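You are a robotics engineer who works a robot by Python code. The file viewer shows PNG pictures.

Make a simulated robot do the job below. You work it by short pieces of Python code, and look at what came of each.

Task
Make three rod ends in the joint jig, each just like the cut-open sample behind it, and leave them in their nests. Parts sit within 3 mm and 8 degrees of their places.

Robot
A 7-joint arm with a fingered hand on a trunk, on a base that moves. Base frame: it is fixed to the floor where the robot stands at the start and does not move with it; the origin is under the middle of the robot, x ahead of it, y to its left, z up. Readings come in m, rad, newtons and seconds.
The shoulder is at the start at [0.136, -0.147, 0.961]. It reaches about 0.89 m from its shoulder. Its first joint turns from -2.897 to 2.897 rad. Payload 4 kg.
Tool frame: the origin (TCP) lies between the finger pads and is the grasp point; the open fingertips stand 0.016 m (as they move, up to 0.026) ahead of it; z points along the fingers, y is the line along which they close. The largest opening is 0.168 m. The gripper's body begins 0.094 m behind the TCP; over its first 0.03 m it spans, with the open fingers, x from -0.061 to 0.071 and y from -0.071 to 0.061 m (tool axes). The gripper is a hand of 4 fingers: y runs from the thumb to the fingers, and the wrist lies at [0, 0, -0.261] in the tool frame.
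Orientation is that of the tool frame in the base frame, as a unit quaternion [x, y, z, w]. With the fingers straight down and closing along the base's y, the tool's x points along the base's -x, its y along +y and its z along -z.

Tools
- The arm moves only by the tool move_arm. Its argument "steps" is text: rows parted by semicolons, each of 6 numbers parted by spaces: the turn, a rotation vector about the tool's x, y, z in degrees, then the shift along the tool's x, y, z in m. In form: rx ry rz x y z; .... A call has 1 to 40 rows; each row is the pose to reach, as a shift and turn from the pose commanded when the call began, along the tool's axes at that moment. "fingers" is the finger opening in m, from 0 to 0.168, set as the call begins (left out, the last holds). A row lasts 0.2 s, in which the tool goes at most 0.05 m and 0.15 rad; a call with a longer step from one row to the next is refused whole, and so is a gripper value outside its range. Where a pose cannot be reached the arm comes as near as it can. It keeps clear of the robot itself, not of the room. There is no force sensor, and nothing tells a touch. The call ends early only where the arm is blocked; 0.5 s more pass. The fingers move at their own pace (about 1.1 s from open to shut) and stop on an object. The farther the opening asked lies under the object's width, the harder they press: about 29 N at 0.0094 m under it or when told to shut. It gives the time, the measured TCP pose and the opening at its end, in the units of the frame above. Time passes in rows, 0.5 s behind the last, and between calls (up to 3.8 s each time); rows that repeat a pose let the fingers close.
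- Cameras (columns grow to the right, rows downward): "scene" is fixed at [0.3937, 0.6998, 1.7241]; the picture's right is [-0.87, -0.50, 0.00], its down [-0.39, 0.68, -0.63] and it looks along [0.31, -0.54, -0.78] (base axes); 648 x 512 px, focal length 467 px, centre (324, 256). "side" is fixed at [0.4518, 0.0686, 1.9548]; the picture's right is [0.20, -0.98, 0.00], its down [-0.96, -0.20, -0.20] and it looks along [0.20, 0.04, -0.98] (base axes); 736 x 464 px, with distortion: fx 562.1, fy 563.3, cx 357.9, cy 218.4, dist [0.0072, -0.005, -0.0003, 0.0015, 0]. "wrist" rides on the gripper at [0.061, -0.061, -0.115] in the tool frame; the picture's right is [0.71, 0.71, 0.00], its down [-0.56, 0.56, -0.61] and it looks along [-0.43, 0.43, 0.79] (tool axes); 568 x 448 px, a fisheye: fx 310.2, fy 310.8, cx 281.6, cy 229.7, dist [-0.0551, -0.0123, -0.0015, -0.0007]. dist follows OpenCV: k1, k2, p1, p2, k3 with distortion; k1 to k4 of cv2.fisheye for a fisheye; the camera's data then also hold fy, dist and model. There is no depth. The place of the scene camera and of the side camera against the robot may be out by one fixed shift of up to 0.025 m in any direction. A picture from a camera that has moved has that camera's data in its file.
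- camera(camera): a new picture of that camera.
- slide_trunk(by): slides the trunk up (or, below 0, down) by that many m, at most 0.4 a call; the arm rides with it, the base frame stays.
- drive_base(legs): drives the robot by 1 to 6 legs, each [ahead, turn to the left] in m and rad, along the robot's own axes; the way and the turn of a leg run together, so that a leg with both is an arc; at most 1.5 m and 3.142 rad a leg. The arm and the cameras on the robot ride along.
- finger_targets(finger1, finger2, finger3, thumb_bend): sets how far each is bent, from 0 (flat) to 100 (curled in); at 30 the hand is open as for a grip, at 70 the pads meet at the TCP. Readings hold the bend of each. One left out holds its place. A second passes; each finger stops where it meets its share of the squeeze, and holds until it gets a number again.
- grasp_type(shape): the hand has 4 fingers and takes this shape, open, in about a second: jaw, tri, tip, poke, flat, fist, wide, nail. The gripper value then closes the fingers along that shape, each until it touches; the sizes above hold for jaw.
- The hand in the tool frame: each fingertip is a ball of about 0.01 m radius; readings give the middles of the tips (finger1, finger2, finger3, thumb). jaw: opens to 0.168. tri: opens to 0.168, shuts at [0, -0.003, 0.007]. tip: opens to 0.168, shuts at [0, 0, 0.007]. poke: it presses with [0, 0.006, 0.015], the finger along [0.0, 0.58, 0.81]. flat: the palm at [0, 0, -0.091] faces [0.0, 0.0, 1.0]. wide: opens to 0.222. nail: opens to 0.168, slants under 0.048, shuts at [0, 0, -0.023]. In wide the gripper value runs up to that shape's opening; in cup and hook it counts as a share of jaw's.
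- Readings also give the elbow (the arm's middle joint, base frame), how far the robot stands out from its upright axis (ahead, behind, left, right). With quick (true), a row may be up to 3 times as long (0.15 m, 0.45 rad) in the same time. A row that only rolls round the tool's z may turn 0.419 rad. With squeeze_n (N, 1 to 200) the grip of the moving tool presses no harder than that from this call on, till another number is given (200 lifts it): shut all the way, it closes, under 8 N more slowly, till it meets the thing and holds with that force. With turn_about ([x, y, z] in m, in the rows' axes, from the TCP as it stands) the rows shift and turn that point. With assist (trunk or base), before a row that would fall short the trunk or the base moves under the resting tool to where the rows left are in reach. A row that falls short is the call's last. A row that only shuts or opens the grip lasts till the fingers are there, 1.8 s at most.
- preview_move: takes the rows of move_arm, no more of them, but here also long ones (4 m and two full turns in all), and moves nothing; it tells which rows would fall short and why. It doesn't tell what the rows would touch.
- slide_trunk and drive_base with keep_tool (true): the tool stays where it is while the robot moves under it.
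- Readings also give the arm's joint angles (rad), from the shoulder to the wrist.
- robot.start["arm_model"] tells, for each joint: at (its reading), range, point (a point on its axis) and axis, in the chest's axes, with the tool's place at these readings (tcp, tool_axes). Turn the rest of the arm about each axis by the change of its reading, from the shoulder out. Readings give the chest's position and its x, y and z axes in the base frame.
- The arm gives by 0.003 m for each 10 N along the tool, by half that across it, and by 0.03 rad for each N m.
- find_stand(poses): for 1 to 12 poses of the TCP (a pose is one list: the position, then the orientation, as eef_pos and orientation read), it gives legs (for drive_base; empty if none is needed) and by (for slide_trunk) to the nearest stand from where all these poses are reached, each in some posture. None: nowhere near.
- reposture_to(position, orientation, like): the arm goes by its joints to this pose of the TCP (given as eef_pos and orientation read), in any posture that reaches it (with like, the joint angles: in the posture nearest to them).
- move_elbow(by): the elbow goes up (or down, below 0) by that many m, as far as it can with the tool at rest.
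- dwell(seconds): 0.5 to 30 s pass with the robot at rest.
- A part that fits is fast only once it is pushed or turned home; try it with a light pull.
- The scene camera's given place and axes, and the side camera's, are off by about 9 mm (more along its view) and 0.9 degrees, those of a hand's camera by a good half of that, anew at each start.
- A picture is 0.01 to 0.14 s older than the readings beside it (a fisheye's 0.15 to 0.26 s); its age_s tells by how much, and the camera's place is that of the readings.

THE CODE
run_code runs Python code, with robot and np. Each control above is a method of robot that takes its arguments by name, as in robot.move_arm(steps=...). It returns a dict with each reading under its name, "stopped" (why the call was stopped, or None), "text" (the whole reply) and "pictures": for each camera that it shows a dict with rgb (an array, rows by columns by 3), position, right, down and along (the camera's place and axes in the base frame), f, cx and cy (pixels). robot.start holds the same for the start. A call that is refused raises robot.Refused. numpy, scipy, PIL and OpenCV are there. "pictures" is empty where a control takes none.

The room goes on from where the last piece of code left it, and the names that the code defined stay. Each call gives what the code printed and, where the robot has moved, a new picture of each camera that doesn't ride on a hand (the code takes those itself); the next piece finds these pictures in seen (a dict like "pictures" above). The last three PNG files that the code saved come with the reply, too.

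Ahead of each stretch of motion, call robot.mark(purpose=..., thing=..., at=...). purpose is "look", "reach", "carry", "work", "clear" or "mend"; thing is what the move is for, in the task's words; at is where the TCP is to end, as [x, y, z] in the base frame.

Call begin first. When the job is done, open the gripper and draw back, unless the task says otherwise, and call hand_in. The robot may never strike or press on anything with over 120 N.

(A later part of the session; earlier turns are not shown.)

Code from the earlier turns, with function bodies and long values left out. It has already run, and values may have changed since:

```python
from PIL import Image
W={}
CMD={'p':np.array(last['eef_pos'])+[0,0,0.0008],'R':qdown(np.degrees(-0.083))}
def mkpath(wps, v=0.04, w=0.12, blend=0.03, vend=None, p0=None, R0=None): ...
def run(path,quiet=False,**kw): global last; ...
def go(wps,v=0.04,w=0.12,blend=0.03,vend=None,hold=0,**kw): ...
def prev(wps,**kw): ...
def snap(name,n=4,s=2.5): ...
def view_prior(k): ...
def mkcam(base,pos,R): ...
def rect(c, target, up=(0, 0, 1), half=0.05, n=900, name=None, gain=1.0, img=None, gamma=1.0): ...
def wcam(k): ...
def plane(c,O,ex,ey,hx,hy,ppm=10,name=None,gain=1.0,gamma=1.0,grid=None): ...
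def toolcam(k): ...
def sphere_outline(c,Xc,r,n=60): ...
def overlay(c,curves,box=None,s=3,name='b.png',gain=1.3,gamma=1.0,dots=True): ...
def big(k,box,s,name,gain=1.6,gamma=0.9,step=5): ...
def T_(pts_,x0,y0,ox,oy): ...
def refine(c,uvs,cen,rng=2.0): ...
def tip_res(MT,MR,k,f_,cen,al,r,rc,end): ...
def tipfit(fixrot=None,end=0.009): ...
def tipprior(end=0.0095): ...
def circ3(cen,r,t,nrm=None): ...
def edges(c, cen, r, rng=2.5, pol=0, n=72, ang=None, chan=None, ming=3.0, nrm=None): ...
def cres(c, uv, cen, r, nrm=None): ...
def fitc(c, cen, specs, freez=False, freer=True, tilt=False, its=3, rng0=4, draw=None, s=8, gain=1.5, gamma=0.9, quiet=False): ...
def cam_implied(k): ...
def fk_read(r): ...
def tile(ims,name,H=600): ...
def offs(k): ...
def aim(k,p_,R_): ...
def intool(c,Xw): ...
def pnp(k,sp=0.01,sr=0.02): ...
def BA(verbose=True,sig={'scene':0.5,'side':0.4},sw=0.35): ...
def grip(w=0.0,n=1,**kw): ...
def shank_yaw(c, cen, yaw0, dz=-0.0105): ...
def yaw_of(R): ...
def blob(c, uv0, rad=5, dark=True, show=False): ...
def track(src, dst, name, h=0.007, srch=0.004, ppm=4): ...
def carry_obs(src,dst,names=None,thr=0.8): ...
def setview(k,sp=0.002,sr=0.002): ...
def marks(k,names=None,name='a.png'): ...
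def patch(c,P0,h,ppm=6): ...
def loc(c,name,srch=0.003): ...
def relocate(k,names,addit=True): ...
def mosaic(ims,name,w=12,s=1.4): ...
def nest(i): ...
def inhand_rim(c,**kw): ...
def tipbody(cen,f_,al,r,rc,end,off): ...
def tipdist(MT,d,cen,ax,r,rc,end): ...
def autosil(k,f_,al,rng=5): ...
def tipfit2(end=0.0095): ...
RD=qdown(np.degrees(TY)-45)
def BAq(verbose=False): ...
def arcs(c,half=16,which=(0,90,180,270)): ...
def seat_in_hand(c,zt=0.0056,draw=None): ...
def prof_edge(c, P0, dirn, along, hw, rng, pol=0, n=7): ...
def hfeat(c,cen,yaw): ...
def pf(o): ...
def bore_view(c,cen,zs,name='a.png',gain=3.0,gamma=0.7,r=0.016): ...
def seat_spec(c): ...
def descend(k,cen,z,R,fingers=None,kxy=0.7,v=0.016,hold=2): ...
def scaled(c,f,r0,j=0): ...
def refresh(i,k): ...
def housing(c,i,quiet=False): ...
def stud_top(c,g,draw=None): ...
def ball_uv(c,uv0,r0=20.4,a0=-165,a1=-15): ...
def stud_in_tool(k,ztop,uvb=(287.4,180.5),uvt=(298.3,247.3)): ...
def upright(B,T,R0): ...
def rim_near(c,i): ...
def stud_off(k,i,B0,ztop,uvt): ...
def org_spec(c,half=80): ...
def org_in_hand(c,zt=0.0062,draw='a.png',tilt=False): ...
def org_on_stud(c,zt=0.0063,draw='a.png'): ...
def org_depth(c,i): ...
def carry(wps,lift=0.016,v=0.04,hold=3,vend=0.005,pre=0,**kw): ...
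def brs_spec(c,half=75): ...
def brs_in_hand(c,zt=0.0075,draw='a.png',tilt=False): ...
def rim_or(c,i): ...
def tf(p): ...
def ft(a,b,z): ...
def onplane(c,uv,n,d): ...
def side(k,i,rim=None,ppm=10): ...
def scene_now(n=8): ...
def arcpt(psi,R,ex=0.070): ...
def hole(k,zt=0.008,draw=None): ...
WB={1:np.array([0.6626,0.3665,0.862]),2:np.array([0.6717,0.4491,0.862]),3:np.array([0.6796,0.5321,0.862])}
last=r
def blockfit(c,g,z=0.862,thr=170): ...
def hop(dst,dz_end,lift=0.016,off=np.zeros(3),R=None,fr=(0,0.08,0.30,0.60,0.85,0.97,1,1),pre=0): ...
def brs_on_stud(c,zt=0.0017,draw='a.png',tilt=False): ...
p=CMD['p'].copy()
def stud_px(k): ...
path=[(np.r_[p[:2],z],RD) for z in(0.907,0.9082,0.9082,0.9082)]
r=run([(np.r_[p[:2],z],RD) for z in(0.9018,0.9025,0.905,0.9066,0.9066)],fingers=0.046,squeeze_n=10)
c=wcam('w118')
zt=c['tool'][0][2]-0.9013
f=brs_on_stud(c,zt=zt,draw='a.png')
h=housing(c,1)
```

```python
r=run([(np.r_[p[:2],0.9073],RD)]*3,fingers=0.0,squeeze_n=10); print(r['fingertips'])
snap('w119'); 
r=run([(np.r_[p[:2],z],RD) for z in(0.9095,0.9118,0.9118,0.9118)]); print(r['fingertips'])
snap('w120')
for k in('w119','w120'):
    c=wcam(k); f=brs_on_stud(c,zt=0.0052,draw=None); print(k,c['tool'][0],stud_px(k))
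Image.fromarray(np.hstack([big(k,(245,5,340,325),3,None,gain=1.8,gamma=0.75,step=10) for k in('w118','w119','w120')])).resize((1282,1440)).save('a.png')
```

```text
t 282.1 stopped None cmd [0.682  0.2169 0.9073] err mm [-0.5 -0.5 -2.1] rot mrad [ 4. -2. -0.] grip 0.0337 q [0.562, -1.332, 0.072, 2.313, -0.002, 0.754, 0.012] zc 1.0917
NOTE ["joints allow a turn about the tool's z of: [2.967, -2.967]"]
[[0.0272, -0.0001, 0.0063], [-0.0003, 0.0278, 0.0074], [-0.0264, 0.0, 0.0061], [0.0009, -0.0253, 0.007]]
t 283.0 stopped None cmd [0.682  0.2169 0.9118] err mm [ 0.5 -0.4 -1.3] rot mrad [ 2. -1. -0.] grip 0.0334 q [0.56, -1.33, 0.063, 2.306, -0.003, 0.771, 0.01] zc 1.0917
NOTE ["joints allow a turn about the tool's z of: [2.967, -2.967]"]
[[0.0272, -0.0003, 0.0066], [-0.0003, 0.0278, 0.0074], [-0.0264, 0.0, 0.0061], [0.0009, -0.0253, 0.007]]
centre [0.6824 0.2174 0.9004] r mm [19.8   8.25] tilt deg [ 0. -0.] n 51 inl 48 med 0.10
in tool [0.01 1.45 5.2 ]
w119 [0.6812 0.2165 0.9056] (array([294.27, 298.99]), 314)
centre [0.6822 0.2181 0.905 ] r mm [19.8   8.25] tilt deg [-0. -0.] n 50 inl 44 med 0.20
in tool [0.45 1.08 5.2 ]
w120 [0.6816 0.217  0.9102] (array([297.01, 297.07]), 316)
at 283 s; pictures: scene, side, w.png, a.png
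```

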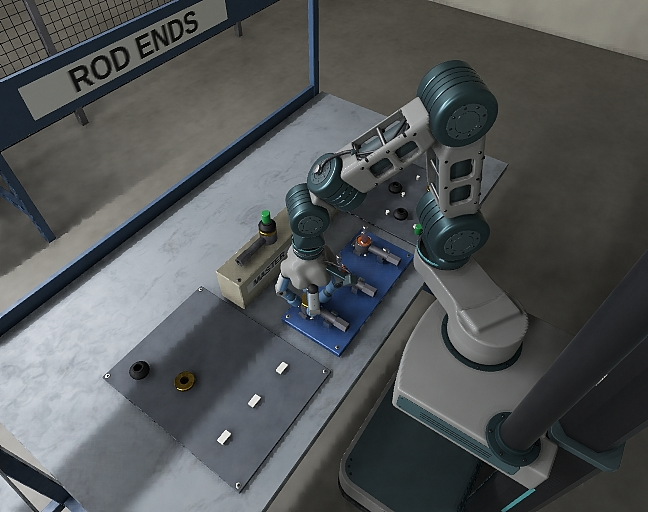

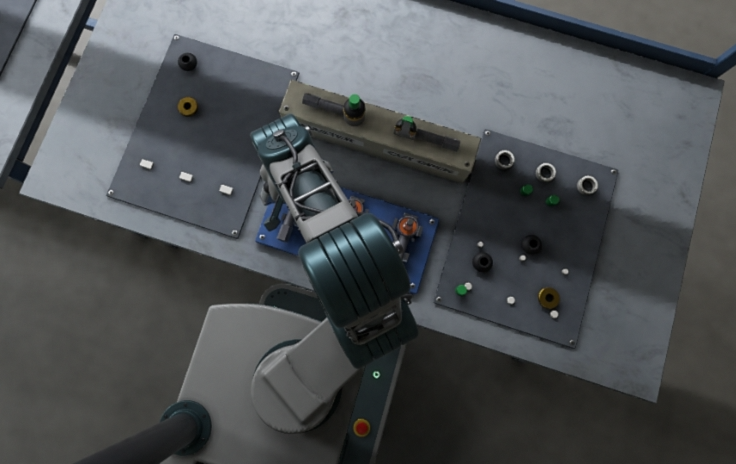

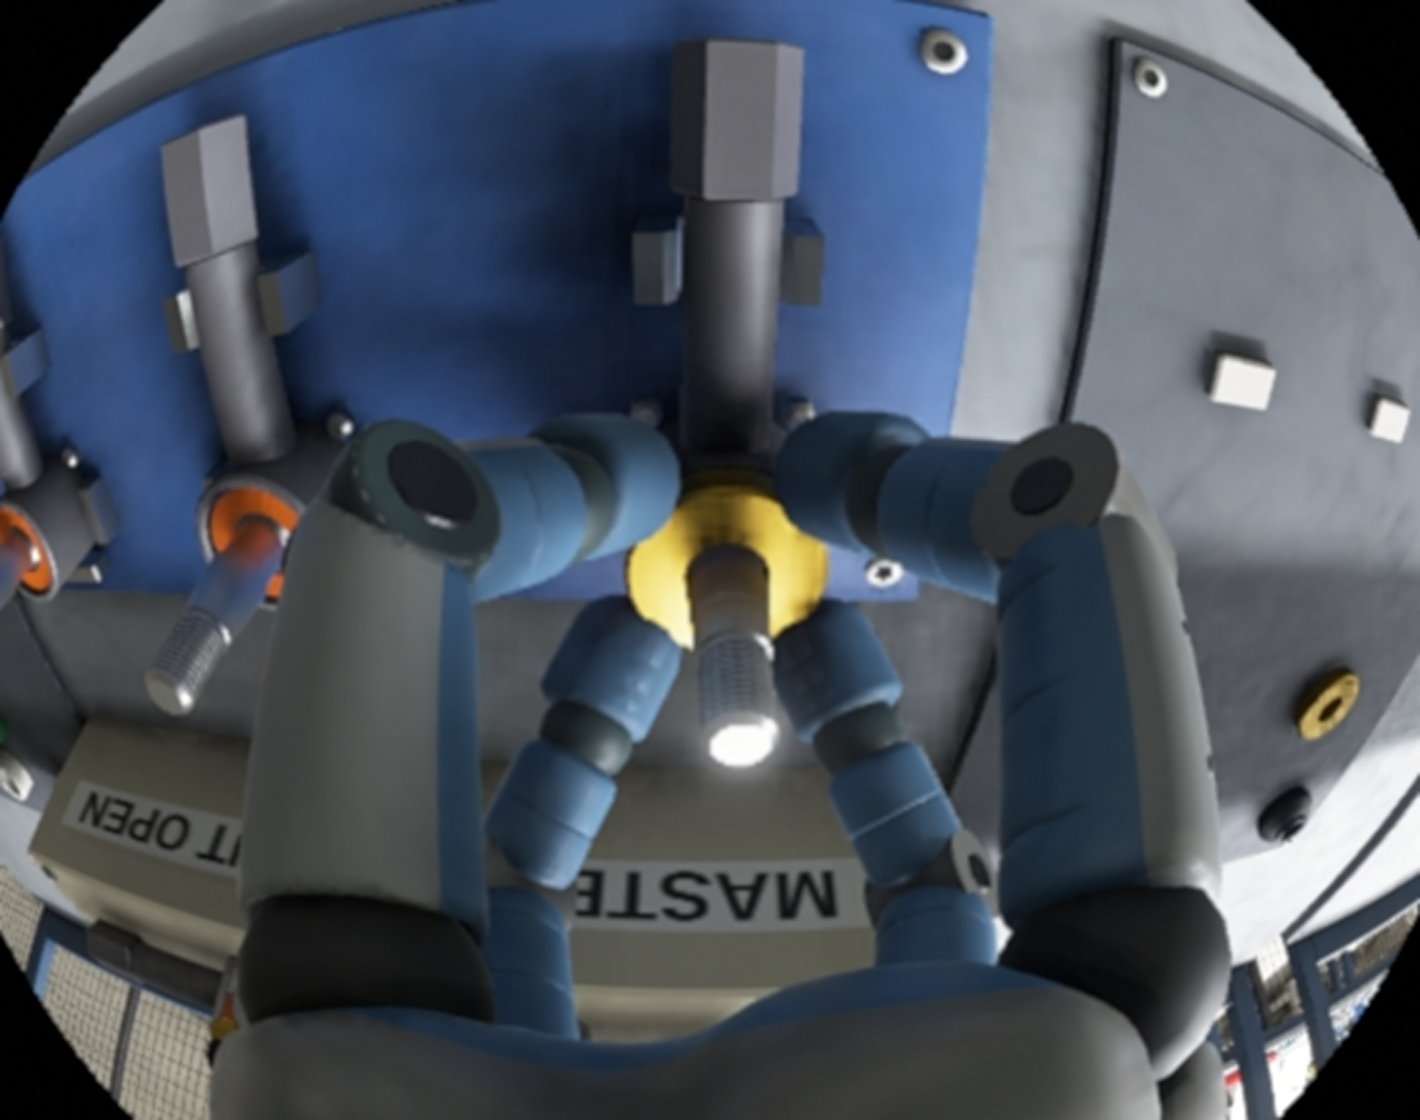

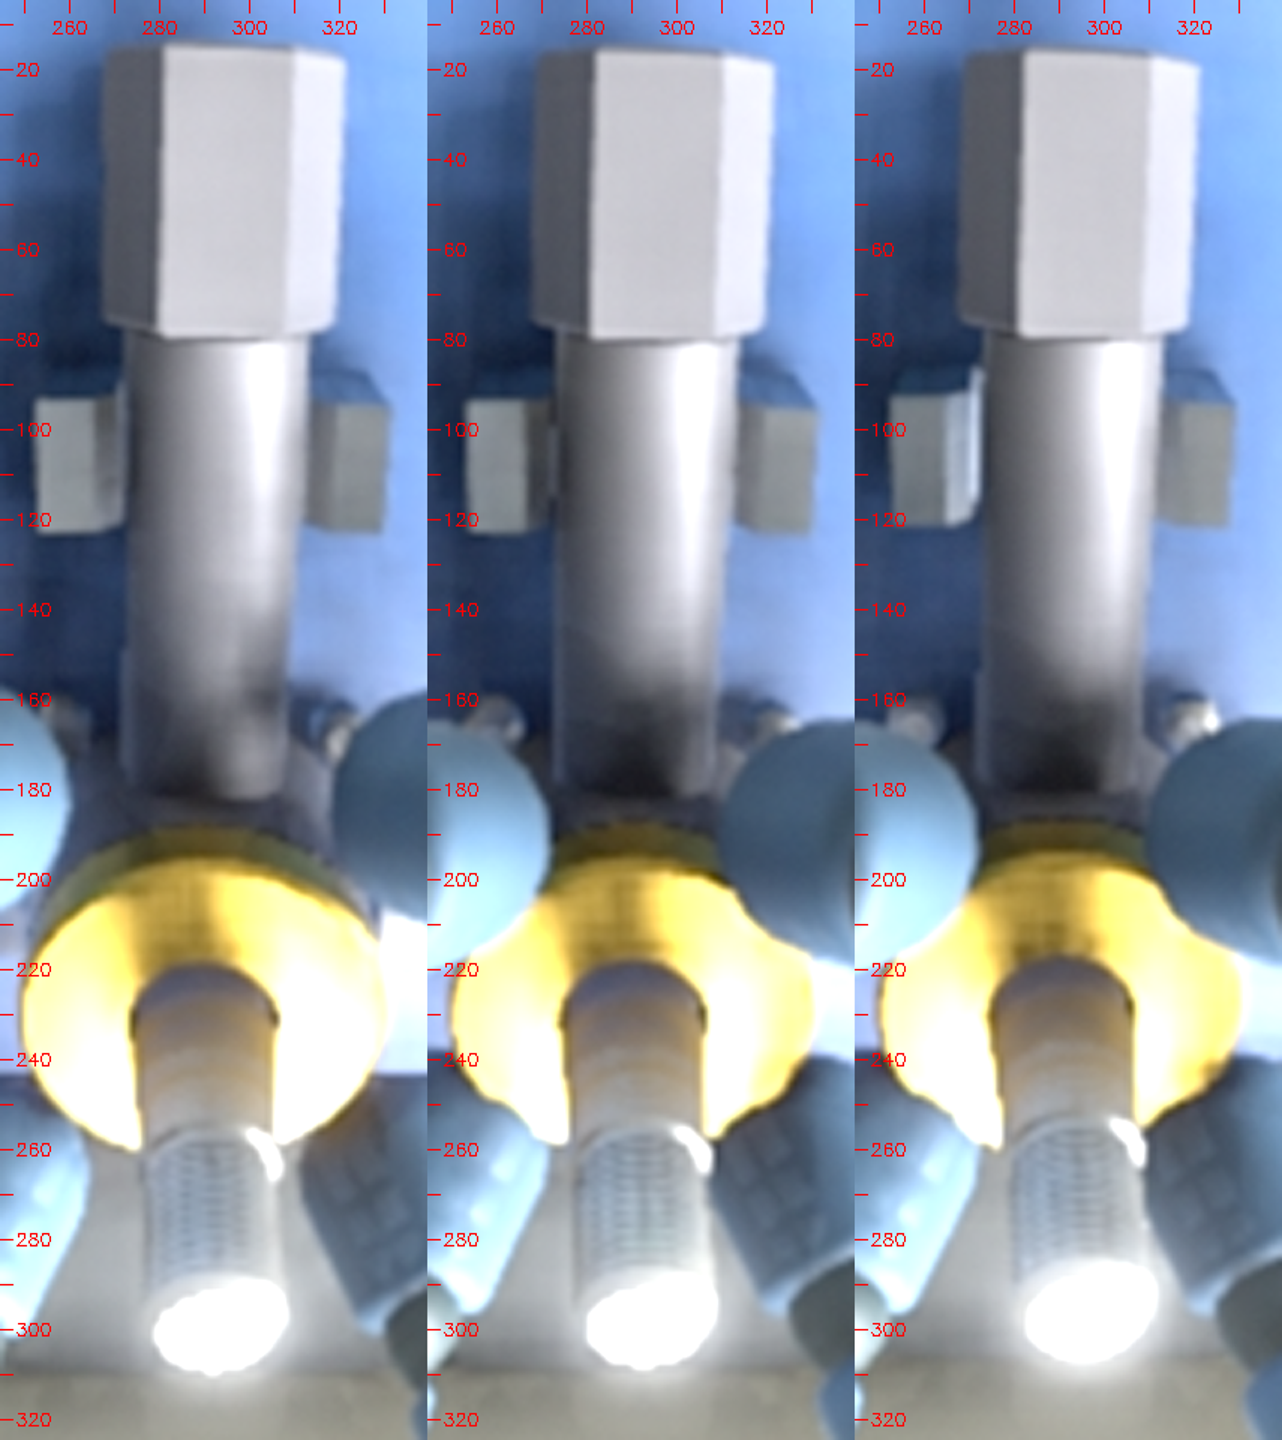

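```python
r=run([(np.r_[p[:2],z],RD) for z in(0.909,0.9062,0.9052)])
b2=np.array([0.8146,0.4852,0.8655])
wps=[(np.r_[p[:2],0.974],RD),(ft(0.035,0.10,0.968),RD),(np.r_[b2[:2],0.925],RD),(np.r_[b2[:2]+[0.0008,0],0.902],RD)]
print(prev(wps)[:300])
robot.mark(purpose="clear",thing="brass cover",at=[p[0],p[1],0.974])
path=[(CMD['p'],RD)]*2+mkpath([(np.r_[p[:2],0.966],RD)],v=0.025,vend=0.02)
run(path,fingers=0.052,squeeze_n=7)
snap('w121'); c=wcam('w121'); h=housing(c,1); Image.fromarray(side('w121',1,h)).save('b.png')
robot.mark(purpose="reach",thing="brass cover",at=[b2[0],b2[1],0.8735])
go([(ft(0.02,0.06,0.974),RD)]+wps[2:],v=0.045,vend=0.005,hold=2)
snap('w122'); c=wcam('w122')
f=fitc(c,b2,brs_spec(c),rng0=5,its=4,draw='a.png'); print(offs('w122')[0])
for i in(2,3): print(i,blockfit(c,WB[i]))
```

```text
t 284.0 stopped None cmd [0.682  0.2169 0.9052] err mm [-0.3 -1.2  0.2] rot mrad [ 4. -2. -0.] grip 0.0335 q [0.562, -1.33, 0.072, 2.314, -0.003, 0.752, 0.01] zc 1.0918
NOTE ["joints allow a turn about the tool's z of: [2.967, -2.967]"]
every row is in reach
fingertips at the last pose, as now bent (base frame): [[0.797, 0.506, 0.895], [0.835, 0.502, 0.895], [0.831, 0.465, 0.896], [0.795, 0.469, 0.896]]
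t 286.3 stopped None cmd [0.682  0.2169 0.966 ] err mm [-2.7  1.3  0.4] rot mrad [ 4. -2. -0.] grip 0.0514 q [0.548, -1.325, -0.073, 2.229, -0.002, 0.983, 0.019] zc 1.0917
NOTE ["joints allow a turn about the tool's z of: [2.967, -2.967]"]
housing {'hexin': -2.56, 'hexout': -1.32, 'hx': 0.7, 'hxw': 0.72, 'tp': 0.48, 'tpw': 0.6, 'sh': -0.24, 'shw': 0.92, 'bore': 1.48} dx,dy -1.42 0.36
t 289.5 stopped None cmd [0.8154 0.4852 0.902 ] err mm [-0.3  0.5 -1.1] rot mrad [ 4. -2. -0.] grip 0.0514 q [-0.04, -0.885, 0.735, 1.312, -0.002, 1.091, 0.168] zc 1.0913
NOTE ["joints allow a turn about the tool's z of: [2.967, -3.142]"]
centre [0.8157 0.4843 0.8655] r mm [19.15  8.23] tilt deg [0. 0.] n 102 inl 97 med 0.15
[-0.0008  0.0009 -0.001 ]
extent mm [6394.6 6598.9    0. ]
2 [0.9737 0.2387 0.862 ]
extent mm [6394.6 6598.9    0. ]
3 [0.9737 0.2387 0.862 ]
at 289 s; pictures: scene, side, b.png, w.png, a.png
```

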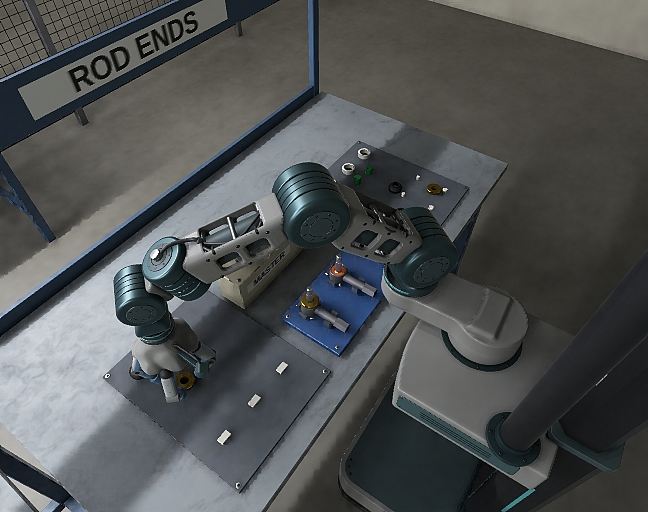

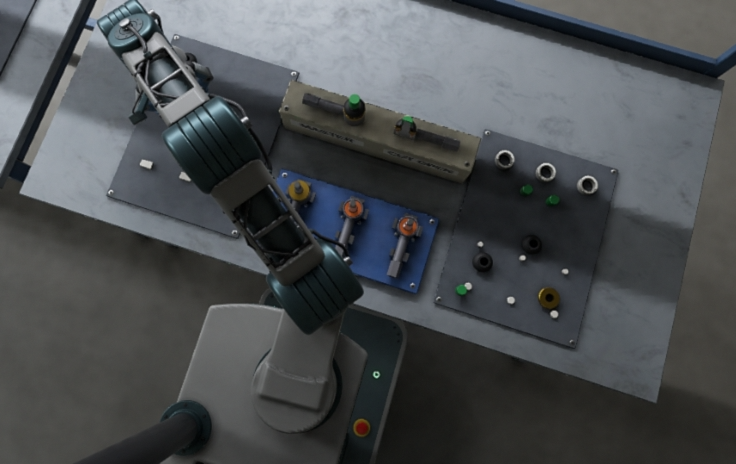

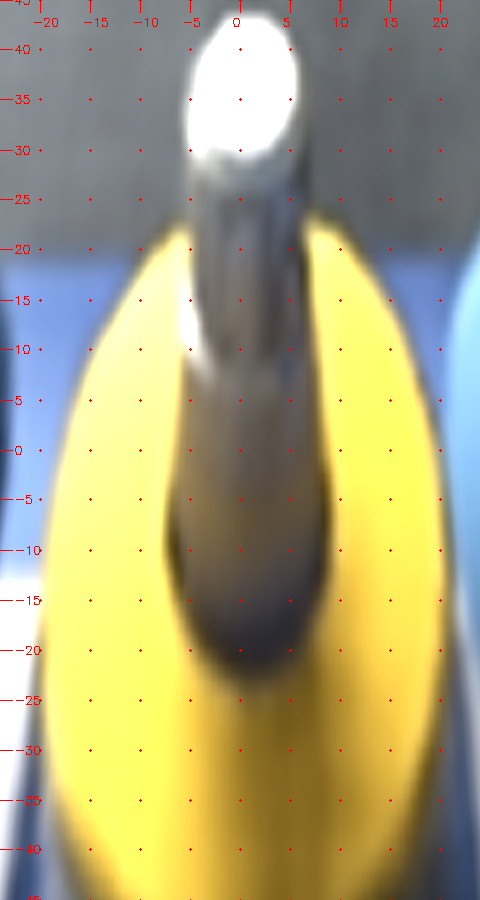

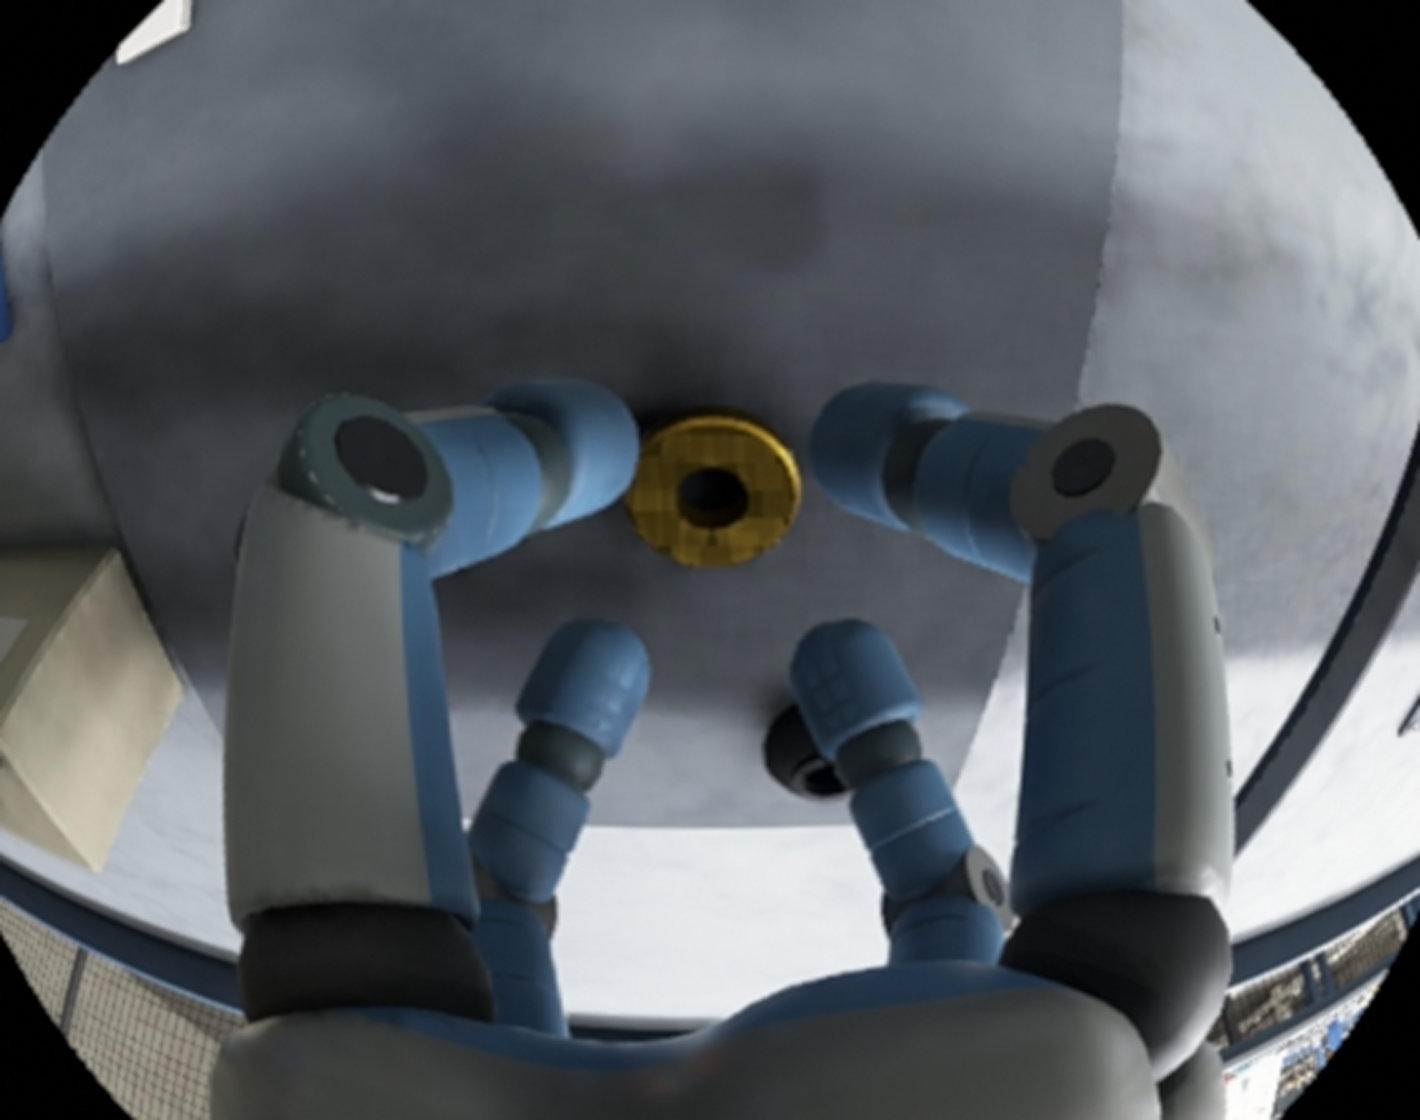

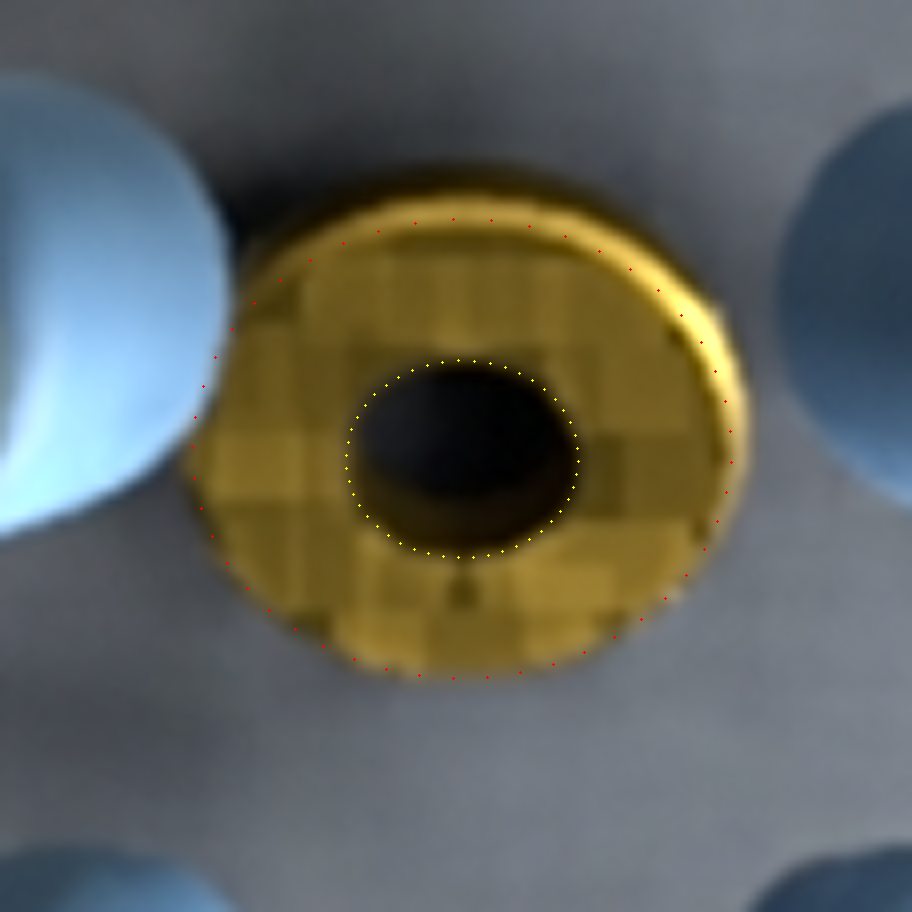

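```python
b2=f['cen'].copy()
for k in('w108','w109','w110'): print(k,blockfit(wcam(k),WB[2]))
print(blockfit(scene_now(),WB[2]))
descend('w122',b2,0.8728,RD,hold=2)
snap('w123'); c=wcam('w123')
f=fitc(c,b2,brs_spec(c),rng0=5,its=4,draw='a.png'); print('in tool',(intool(c,f['cen'])*1000).round(2),offs('w123')[0]); scaled(c,f,0.00825,1); print(last['fingertips'])
```

```text
extent mm [12.9 22.9  0. ]
w108 [0.6701 0.4493 0.862 ]
extent mm [12.8 22.8  0. ]
w109 [0.6699 0.4501 0.862 ]
extent mm [13.1 22.9  0. ]
w110 [0.6712 0.4506 0.862 ]
extent mm [12.3 22.7  0. ]
[0.6715 0.4505 0.862 ]
t 290.9 stopped None cmd [0.8163 0.4837 0.8728] err mm [-0.4  0.2  1.3] rot mrad [ 4. -2. -0.] grip 0.0522 q [-0.033, -0.887, 0.782, 1.332, -0.003, 1.023, 0.164] zc 1.0922
NOTE ["joints allow a turn about the tool's z of: [2.967, -3.142]"]
centre [0.8147 0.4848 0.8655] r mm [19.03  8.18] tilt deg [0. 0.] n 96 inl 82 med 0.15
in tool [ 1.12 -0.57  7.93] [-0.0005  0.0005  0.0006]
by size: in tool [0.6 0.  9. ]
[[0.0344, -0.0003, 0.0065], [0.0, 0.0353, 0.0073], [-0.0347, 0.0, 0.0074], [0.0001, -0.0362, 0.0069]]
at 291 s; pictures: scene, side, w.png, a.png
```

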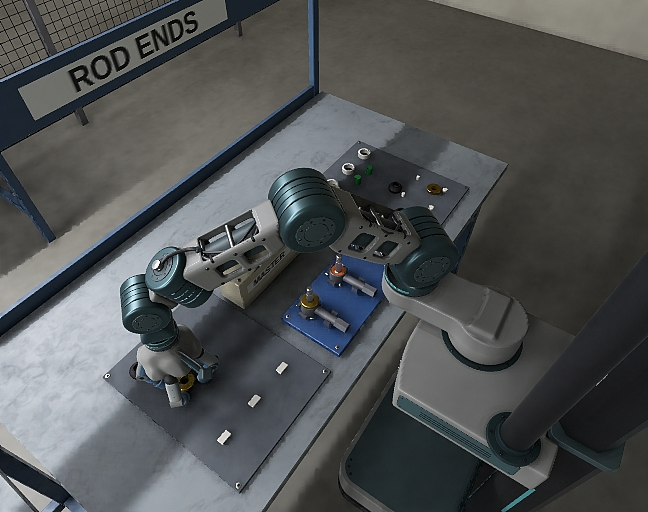

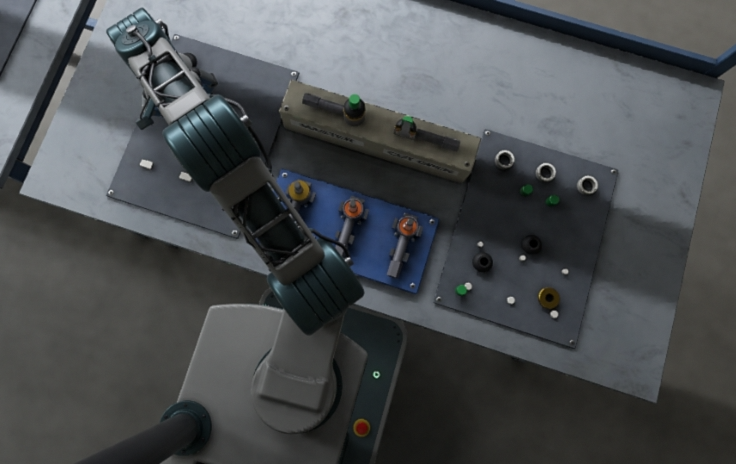

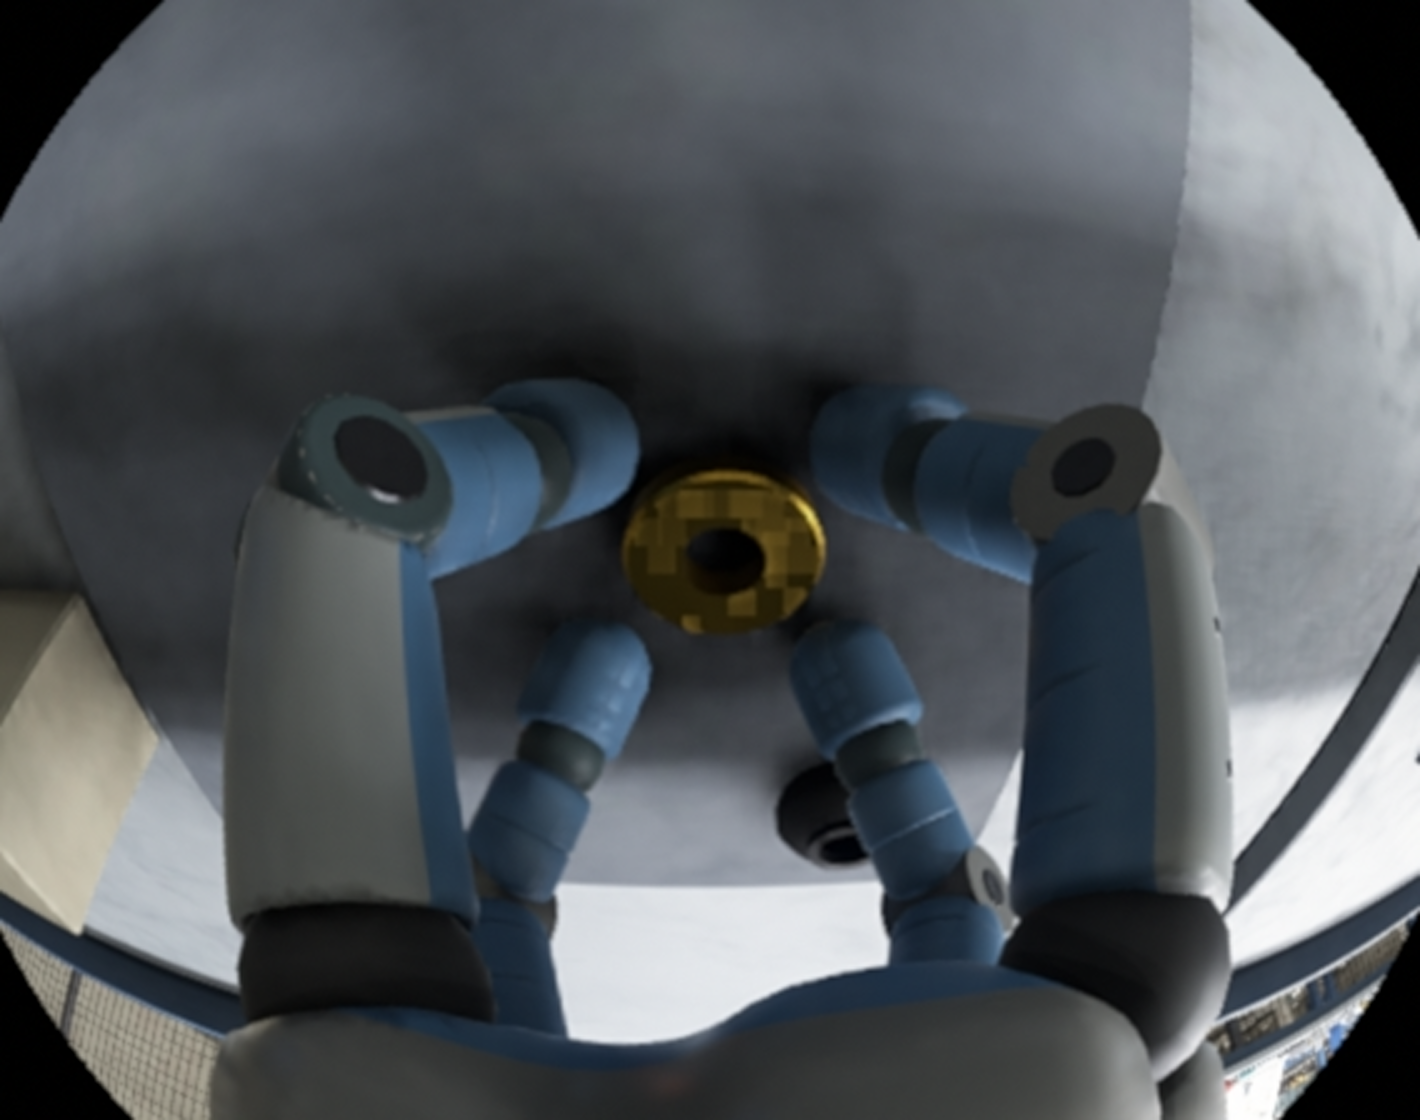

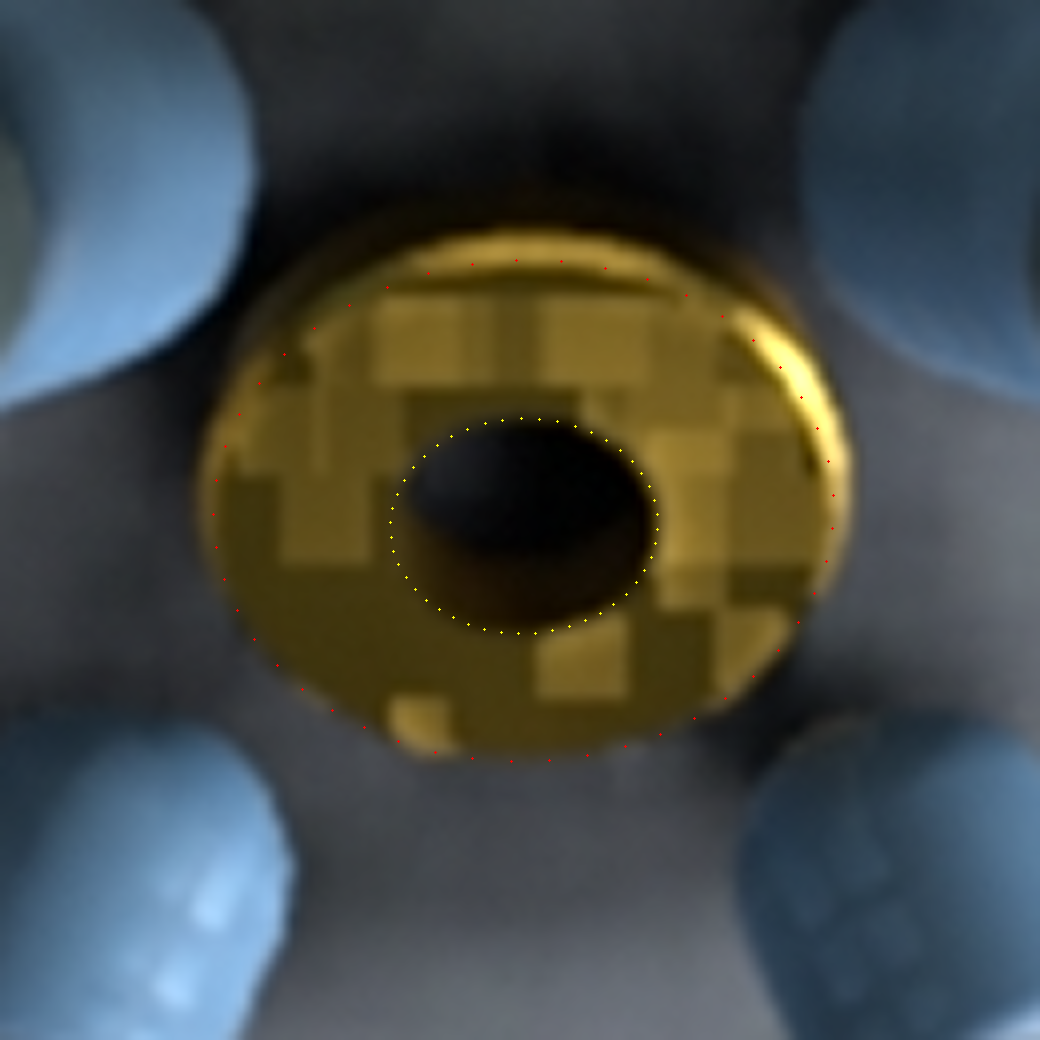

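```python
WB[2]=np.array([0.6708,0.4502,0.862])
robot.mark(purpose="carry",thing="brass cover",at=[WB[2][0],WB[2][1],0.880])
pp=np.r_[CMD['p'][:2],0.8723]
r=run([(pp,RD)]*3,fingers=0.0,squeeze_n=7); print(r['fingertips'])
T=np.array(r['fingertips']); wd=(T[0,0]-T[2,0]+T[1,1]-T[3,1])/2; mid=np.array([(T[0,0]+T[2,0])/2,(T[1,1]+T[3,1])/2,0]); print(wd,mid)
if 0.050<wd<0.060:
    off=np.array([-0.0010,0.0,0])+0.6*RD.apply(mid)
    path=hop(WB[2],0.0069,off=off,fr=(0,0.06,0.24,0.5,0.75,0.92,0.99,1,1)); path+=[path[-1]]
    r=run(path); print(r['fingertips'])
snap('w124'); c=wcam('w124'); f=brs_in_hand(c,zt=0.008,tilt=True); print(offs('w124')[0], tf(f['cen'])-tf(WB[2]))
```

```text
t 292.1 stopped None cmd [0.8163 0.4837 0.8723] err mm [-0.9 -1.   1.3] rot mrad [ 3.  1. -0.] grip 0.0342 q [-0.031, -0.888, 0.78, 1.337, -0.003, 1.023, 0.164] zc 1.0921
NOTE ["joints allow a turn about the tool's z of: [2.967, -3.142]"]
[[0.0279, 0.0003, 0.0072], [0.0002, 0.0281, 0.0066], [-0.0264, 0.0001, 0.0071], [0.0008, -0.0257, 0.0071]]
0.05405 [0.0008 0.0012 0.    ]
t 294.2 stopped None cmd [0.6715 0.4494 0.8792] err mm [-0.9 -0.3  0.5] rot mrad [ 1.  2. -0.] grip 0.0362 q [0.133, -1.318, 0.475, 1.836, -0.002, 0.831, 0.428] zc 1.0906
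NOTE ["joints allow a turn about the tool's z of: [2.618, -3.316]"]
[[0.0267, 0.0005, 0.0051], [0.0003, 0.0273, 0.0055], [-0.0259, -0.0001, 0.0061], [0.0002, -0.0249, 0.0063]]
centre [0.6709 0.4506 0.8716] r mm [20.2  19.77  8.13] tilt deg [-0.6  0.5] n 85 inl 81 med 0.10
in tool [0.48 1.15 8.  ]
[-0.0012  0.0001  0.0004] [[0.0001 0.0004 0.0096]]
at 294 s; pictures: scene, side, w.png, a.png
```

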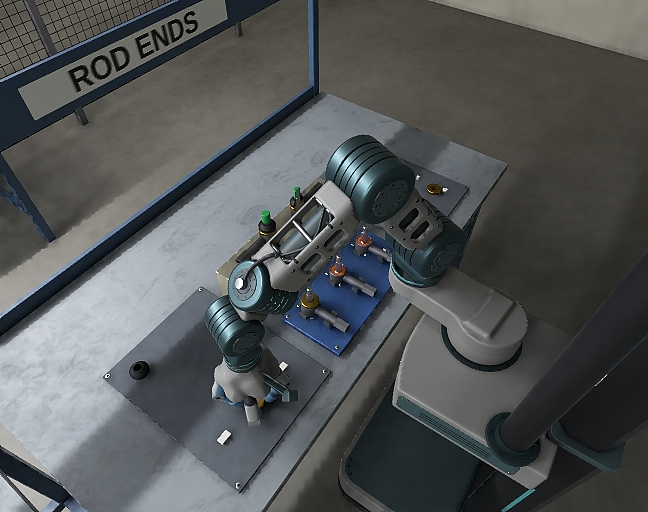

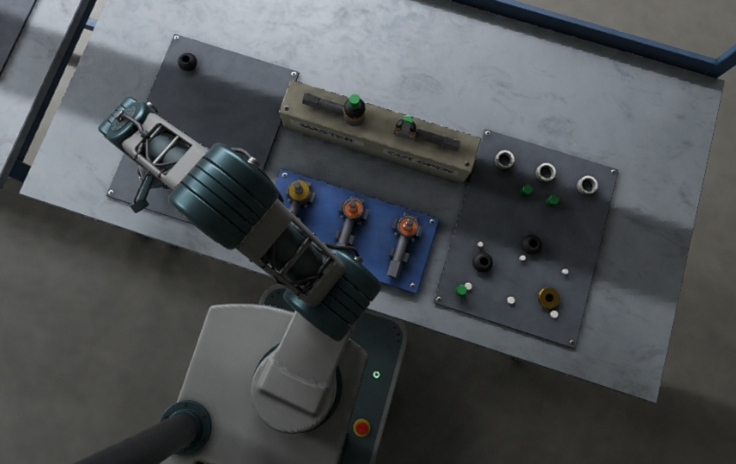

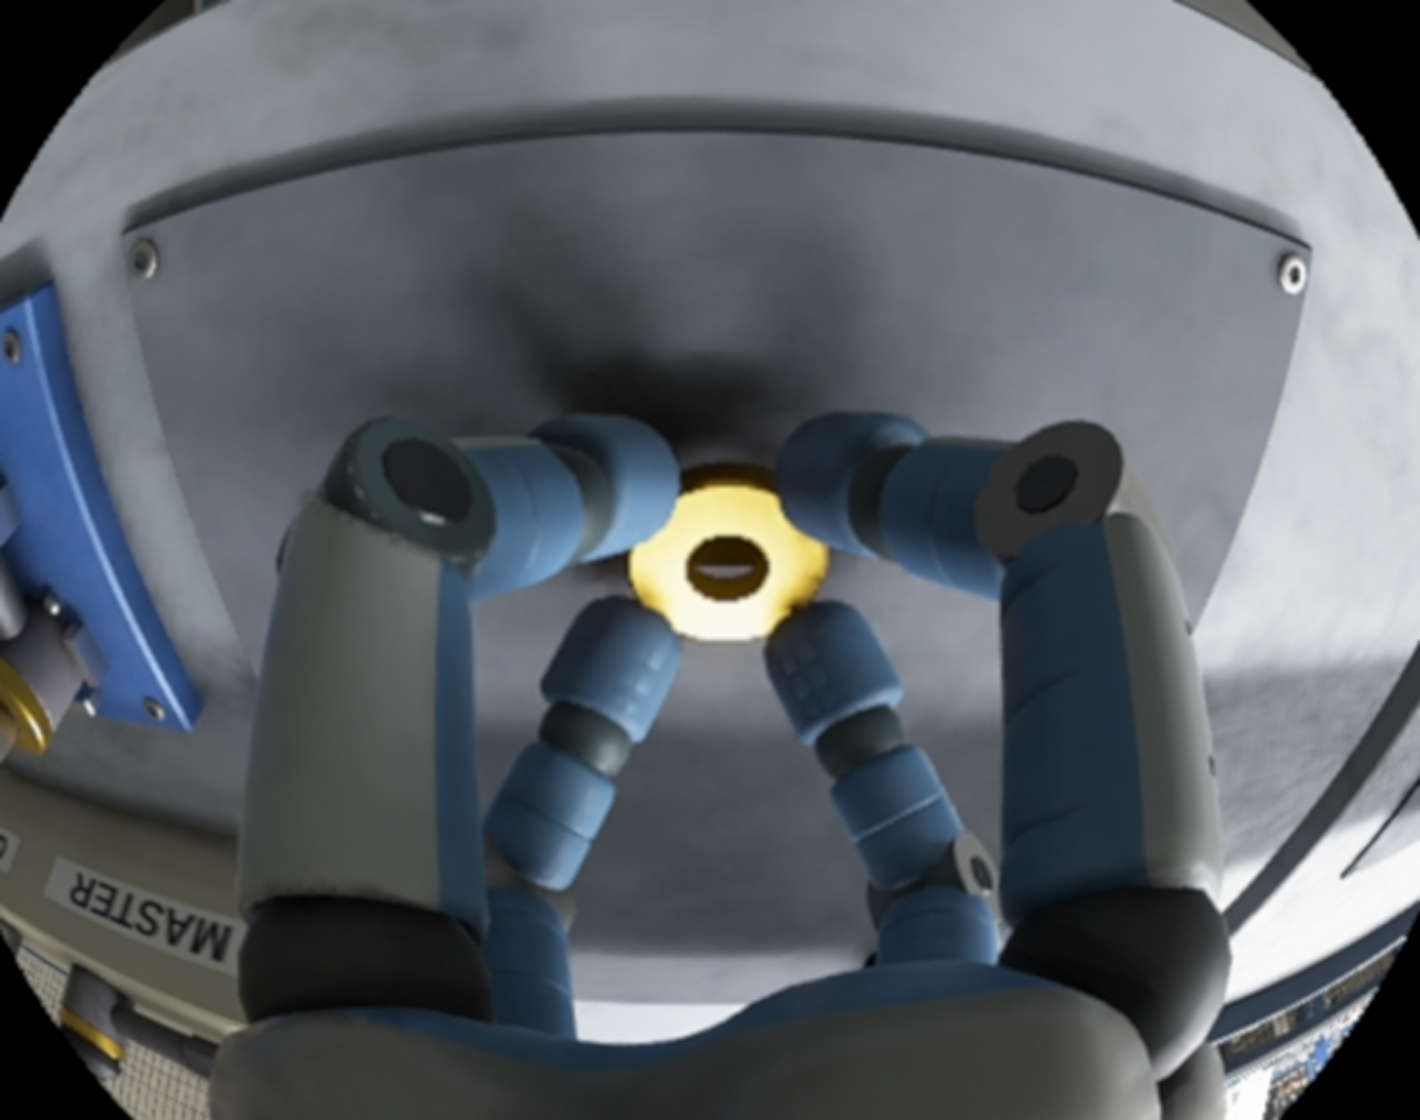

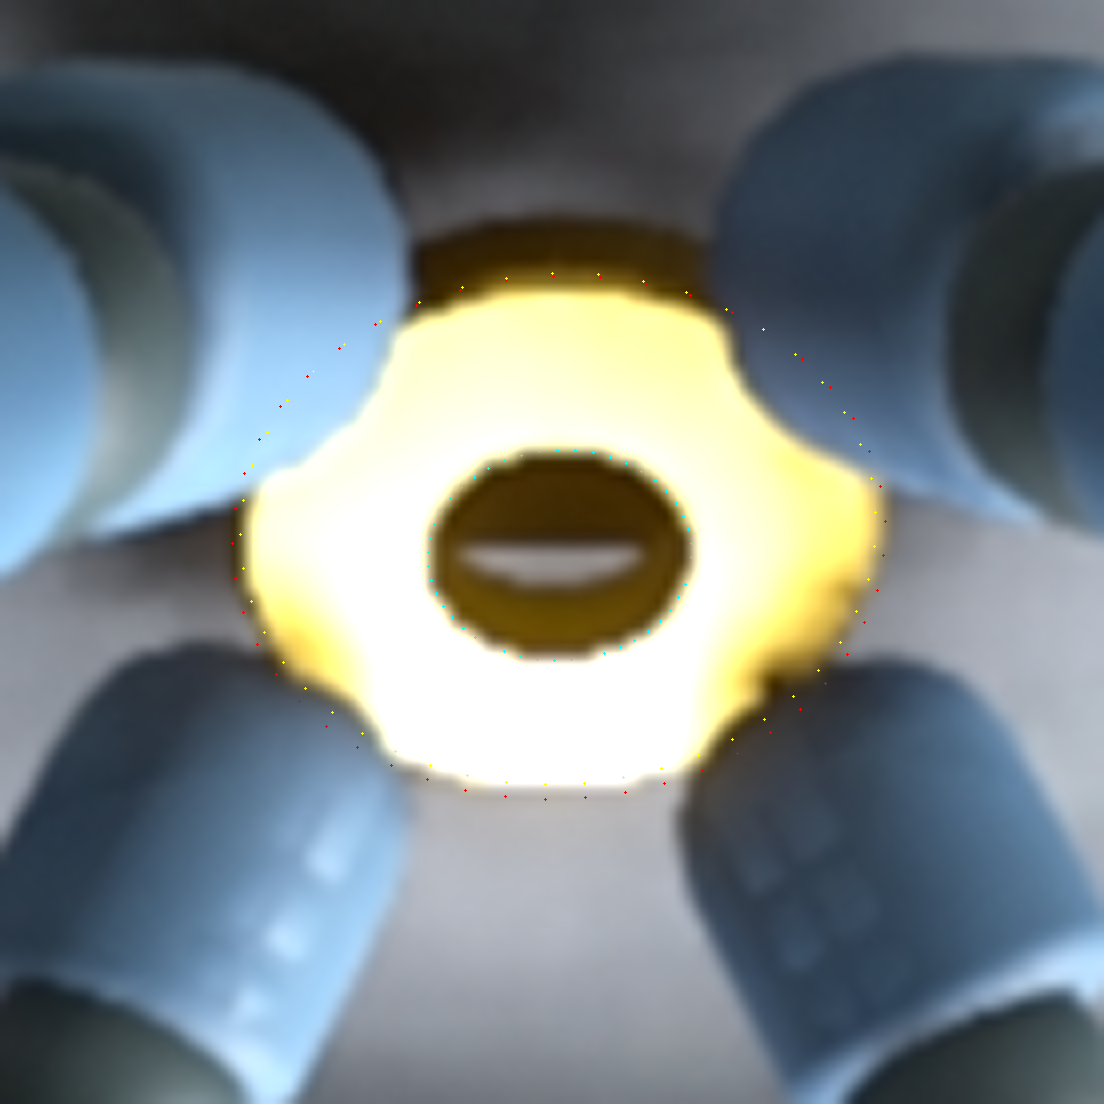

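```python
p0=CMD['p'].copy(); p1=np.r_[p0[:2]+[0.0003,0.0004],0.8752]
r=run([(p0,RD),(p0,RD),(p0+(p1-p0)*0.6,RD),(p1,RD)],fingers=0.046); 
r=grip(0,n=3,squeeze_n=10)
snap('w125'); c=wcam('w125'); zt=c['tool'][0][2]-0.872; print('zt',zt); f=brs_in_hand(c,zt=zt,tilt=True); scaled(c,f,0.0198,1)
```

```text
t 296.0 stopped None cmd [0.6718 0.4498 0.8752] err mm [-1.8  0.9 -0.2] rot mrad [ 0.  0. -0.] grip 0.0471 q [0.129, -1.316, 0.489, 1.836, -0.002, 0.819, 0.429] zc 1.0906
NOTE ["joints allow a turn about the tool's z of: [2.618, -3.316]"]
t 297.3 stopped None cmd [0.6718 0.4498 0.8752] err mm [-1.9  0.8 -0.2] rot mrad [ 1.  2. -0.] grip 0.0364 q [0.129, -1.316, 0.489, 1.836, -0.002, 0.819, 0.429] zc 1.0906
NOTE ["joints allow a turn about the tool's z of: [2.618, -3.316]"]
tips [[0.026, -0.0001, 0.0061], [-0.0001, 0.0275, 0.0068], [-0.0263, 0.0001, 0.006], [-0.0002, -0.0259, 0.0057]] [62.0, 62.0, 62.0, 61.0]
zt 0.0030068532575686646
centre [0.6705 0.4506 0.872 ] r mm [20.46 20.21  8.13] tilt deg [-0.2  1.3] n 81 inl 77 med 0.11
in tool [-0.53  0.46  3.01]
by size: in tool [ 0.7 -0.9  0.7]
at 297 s; pictures: scene, side, w.png, a.png
```

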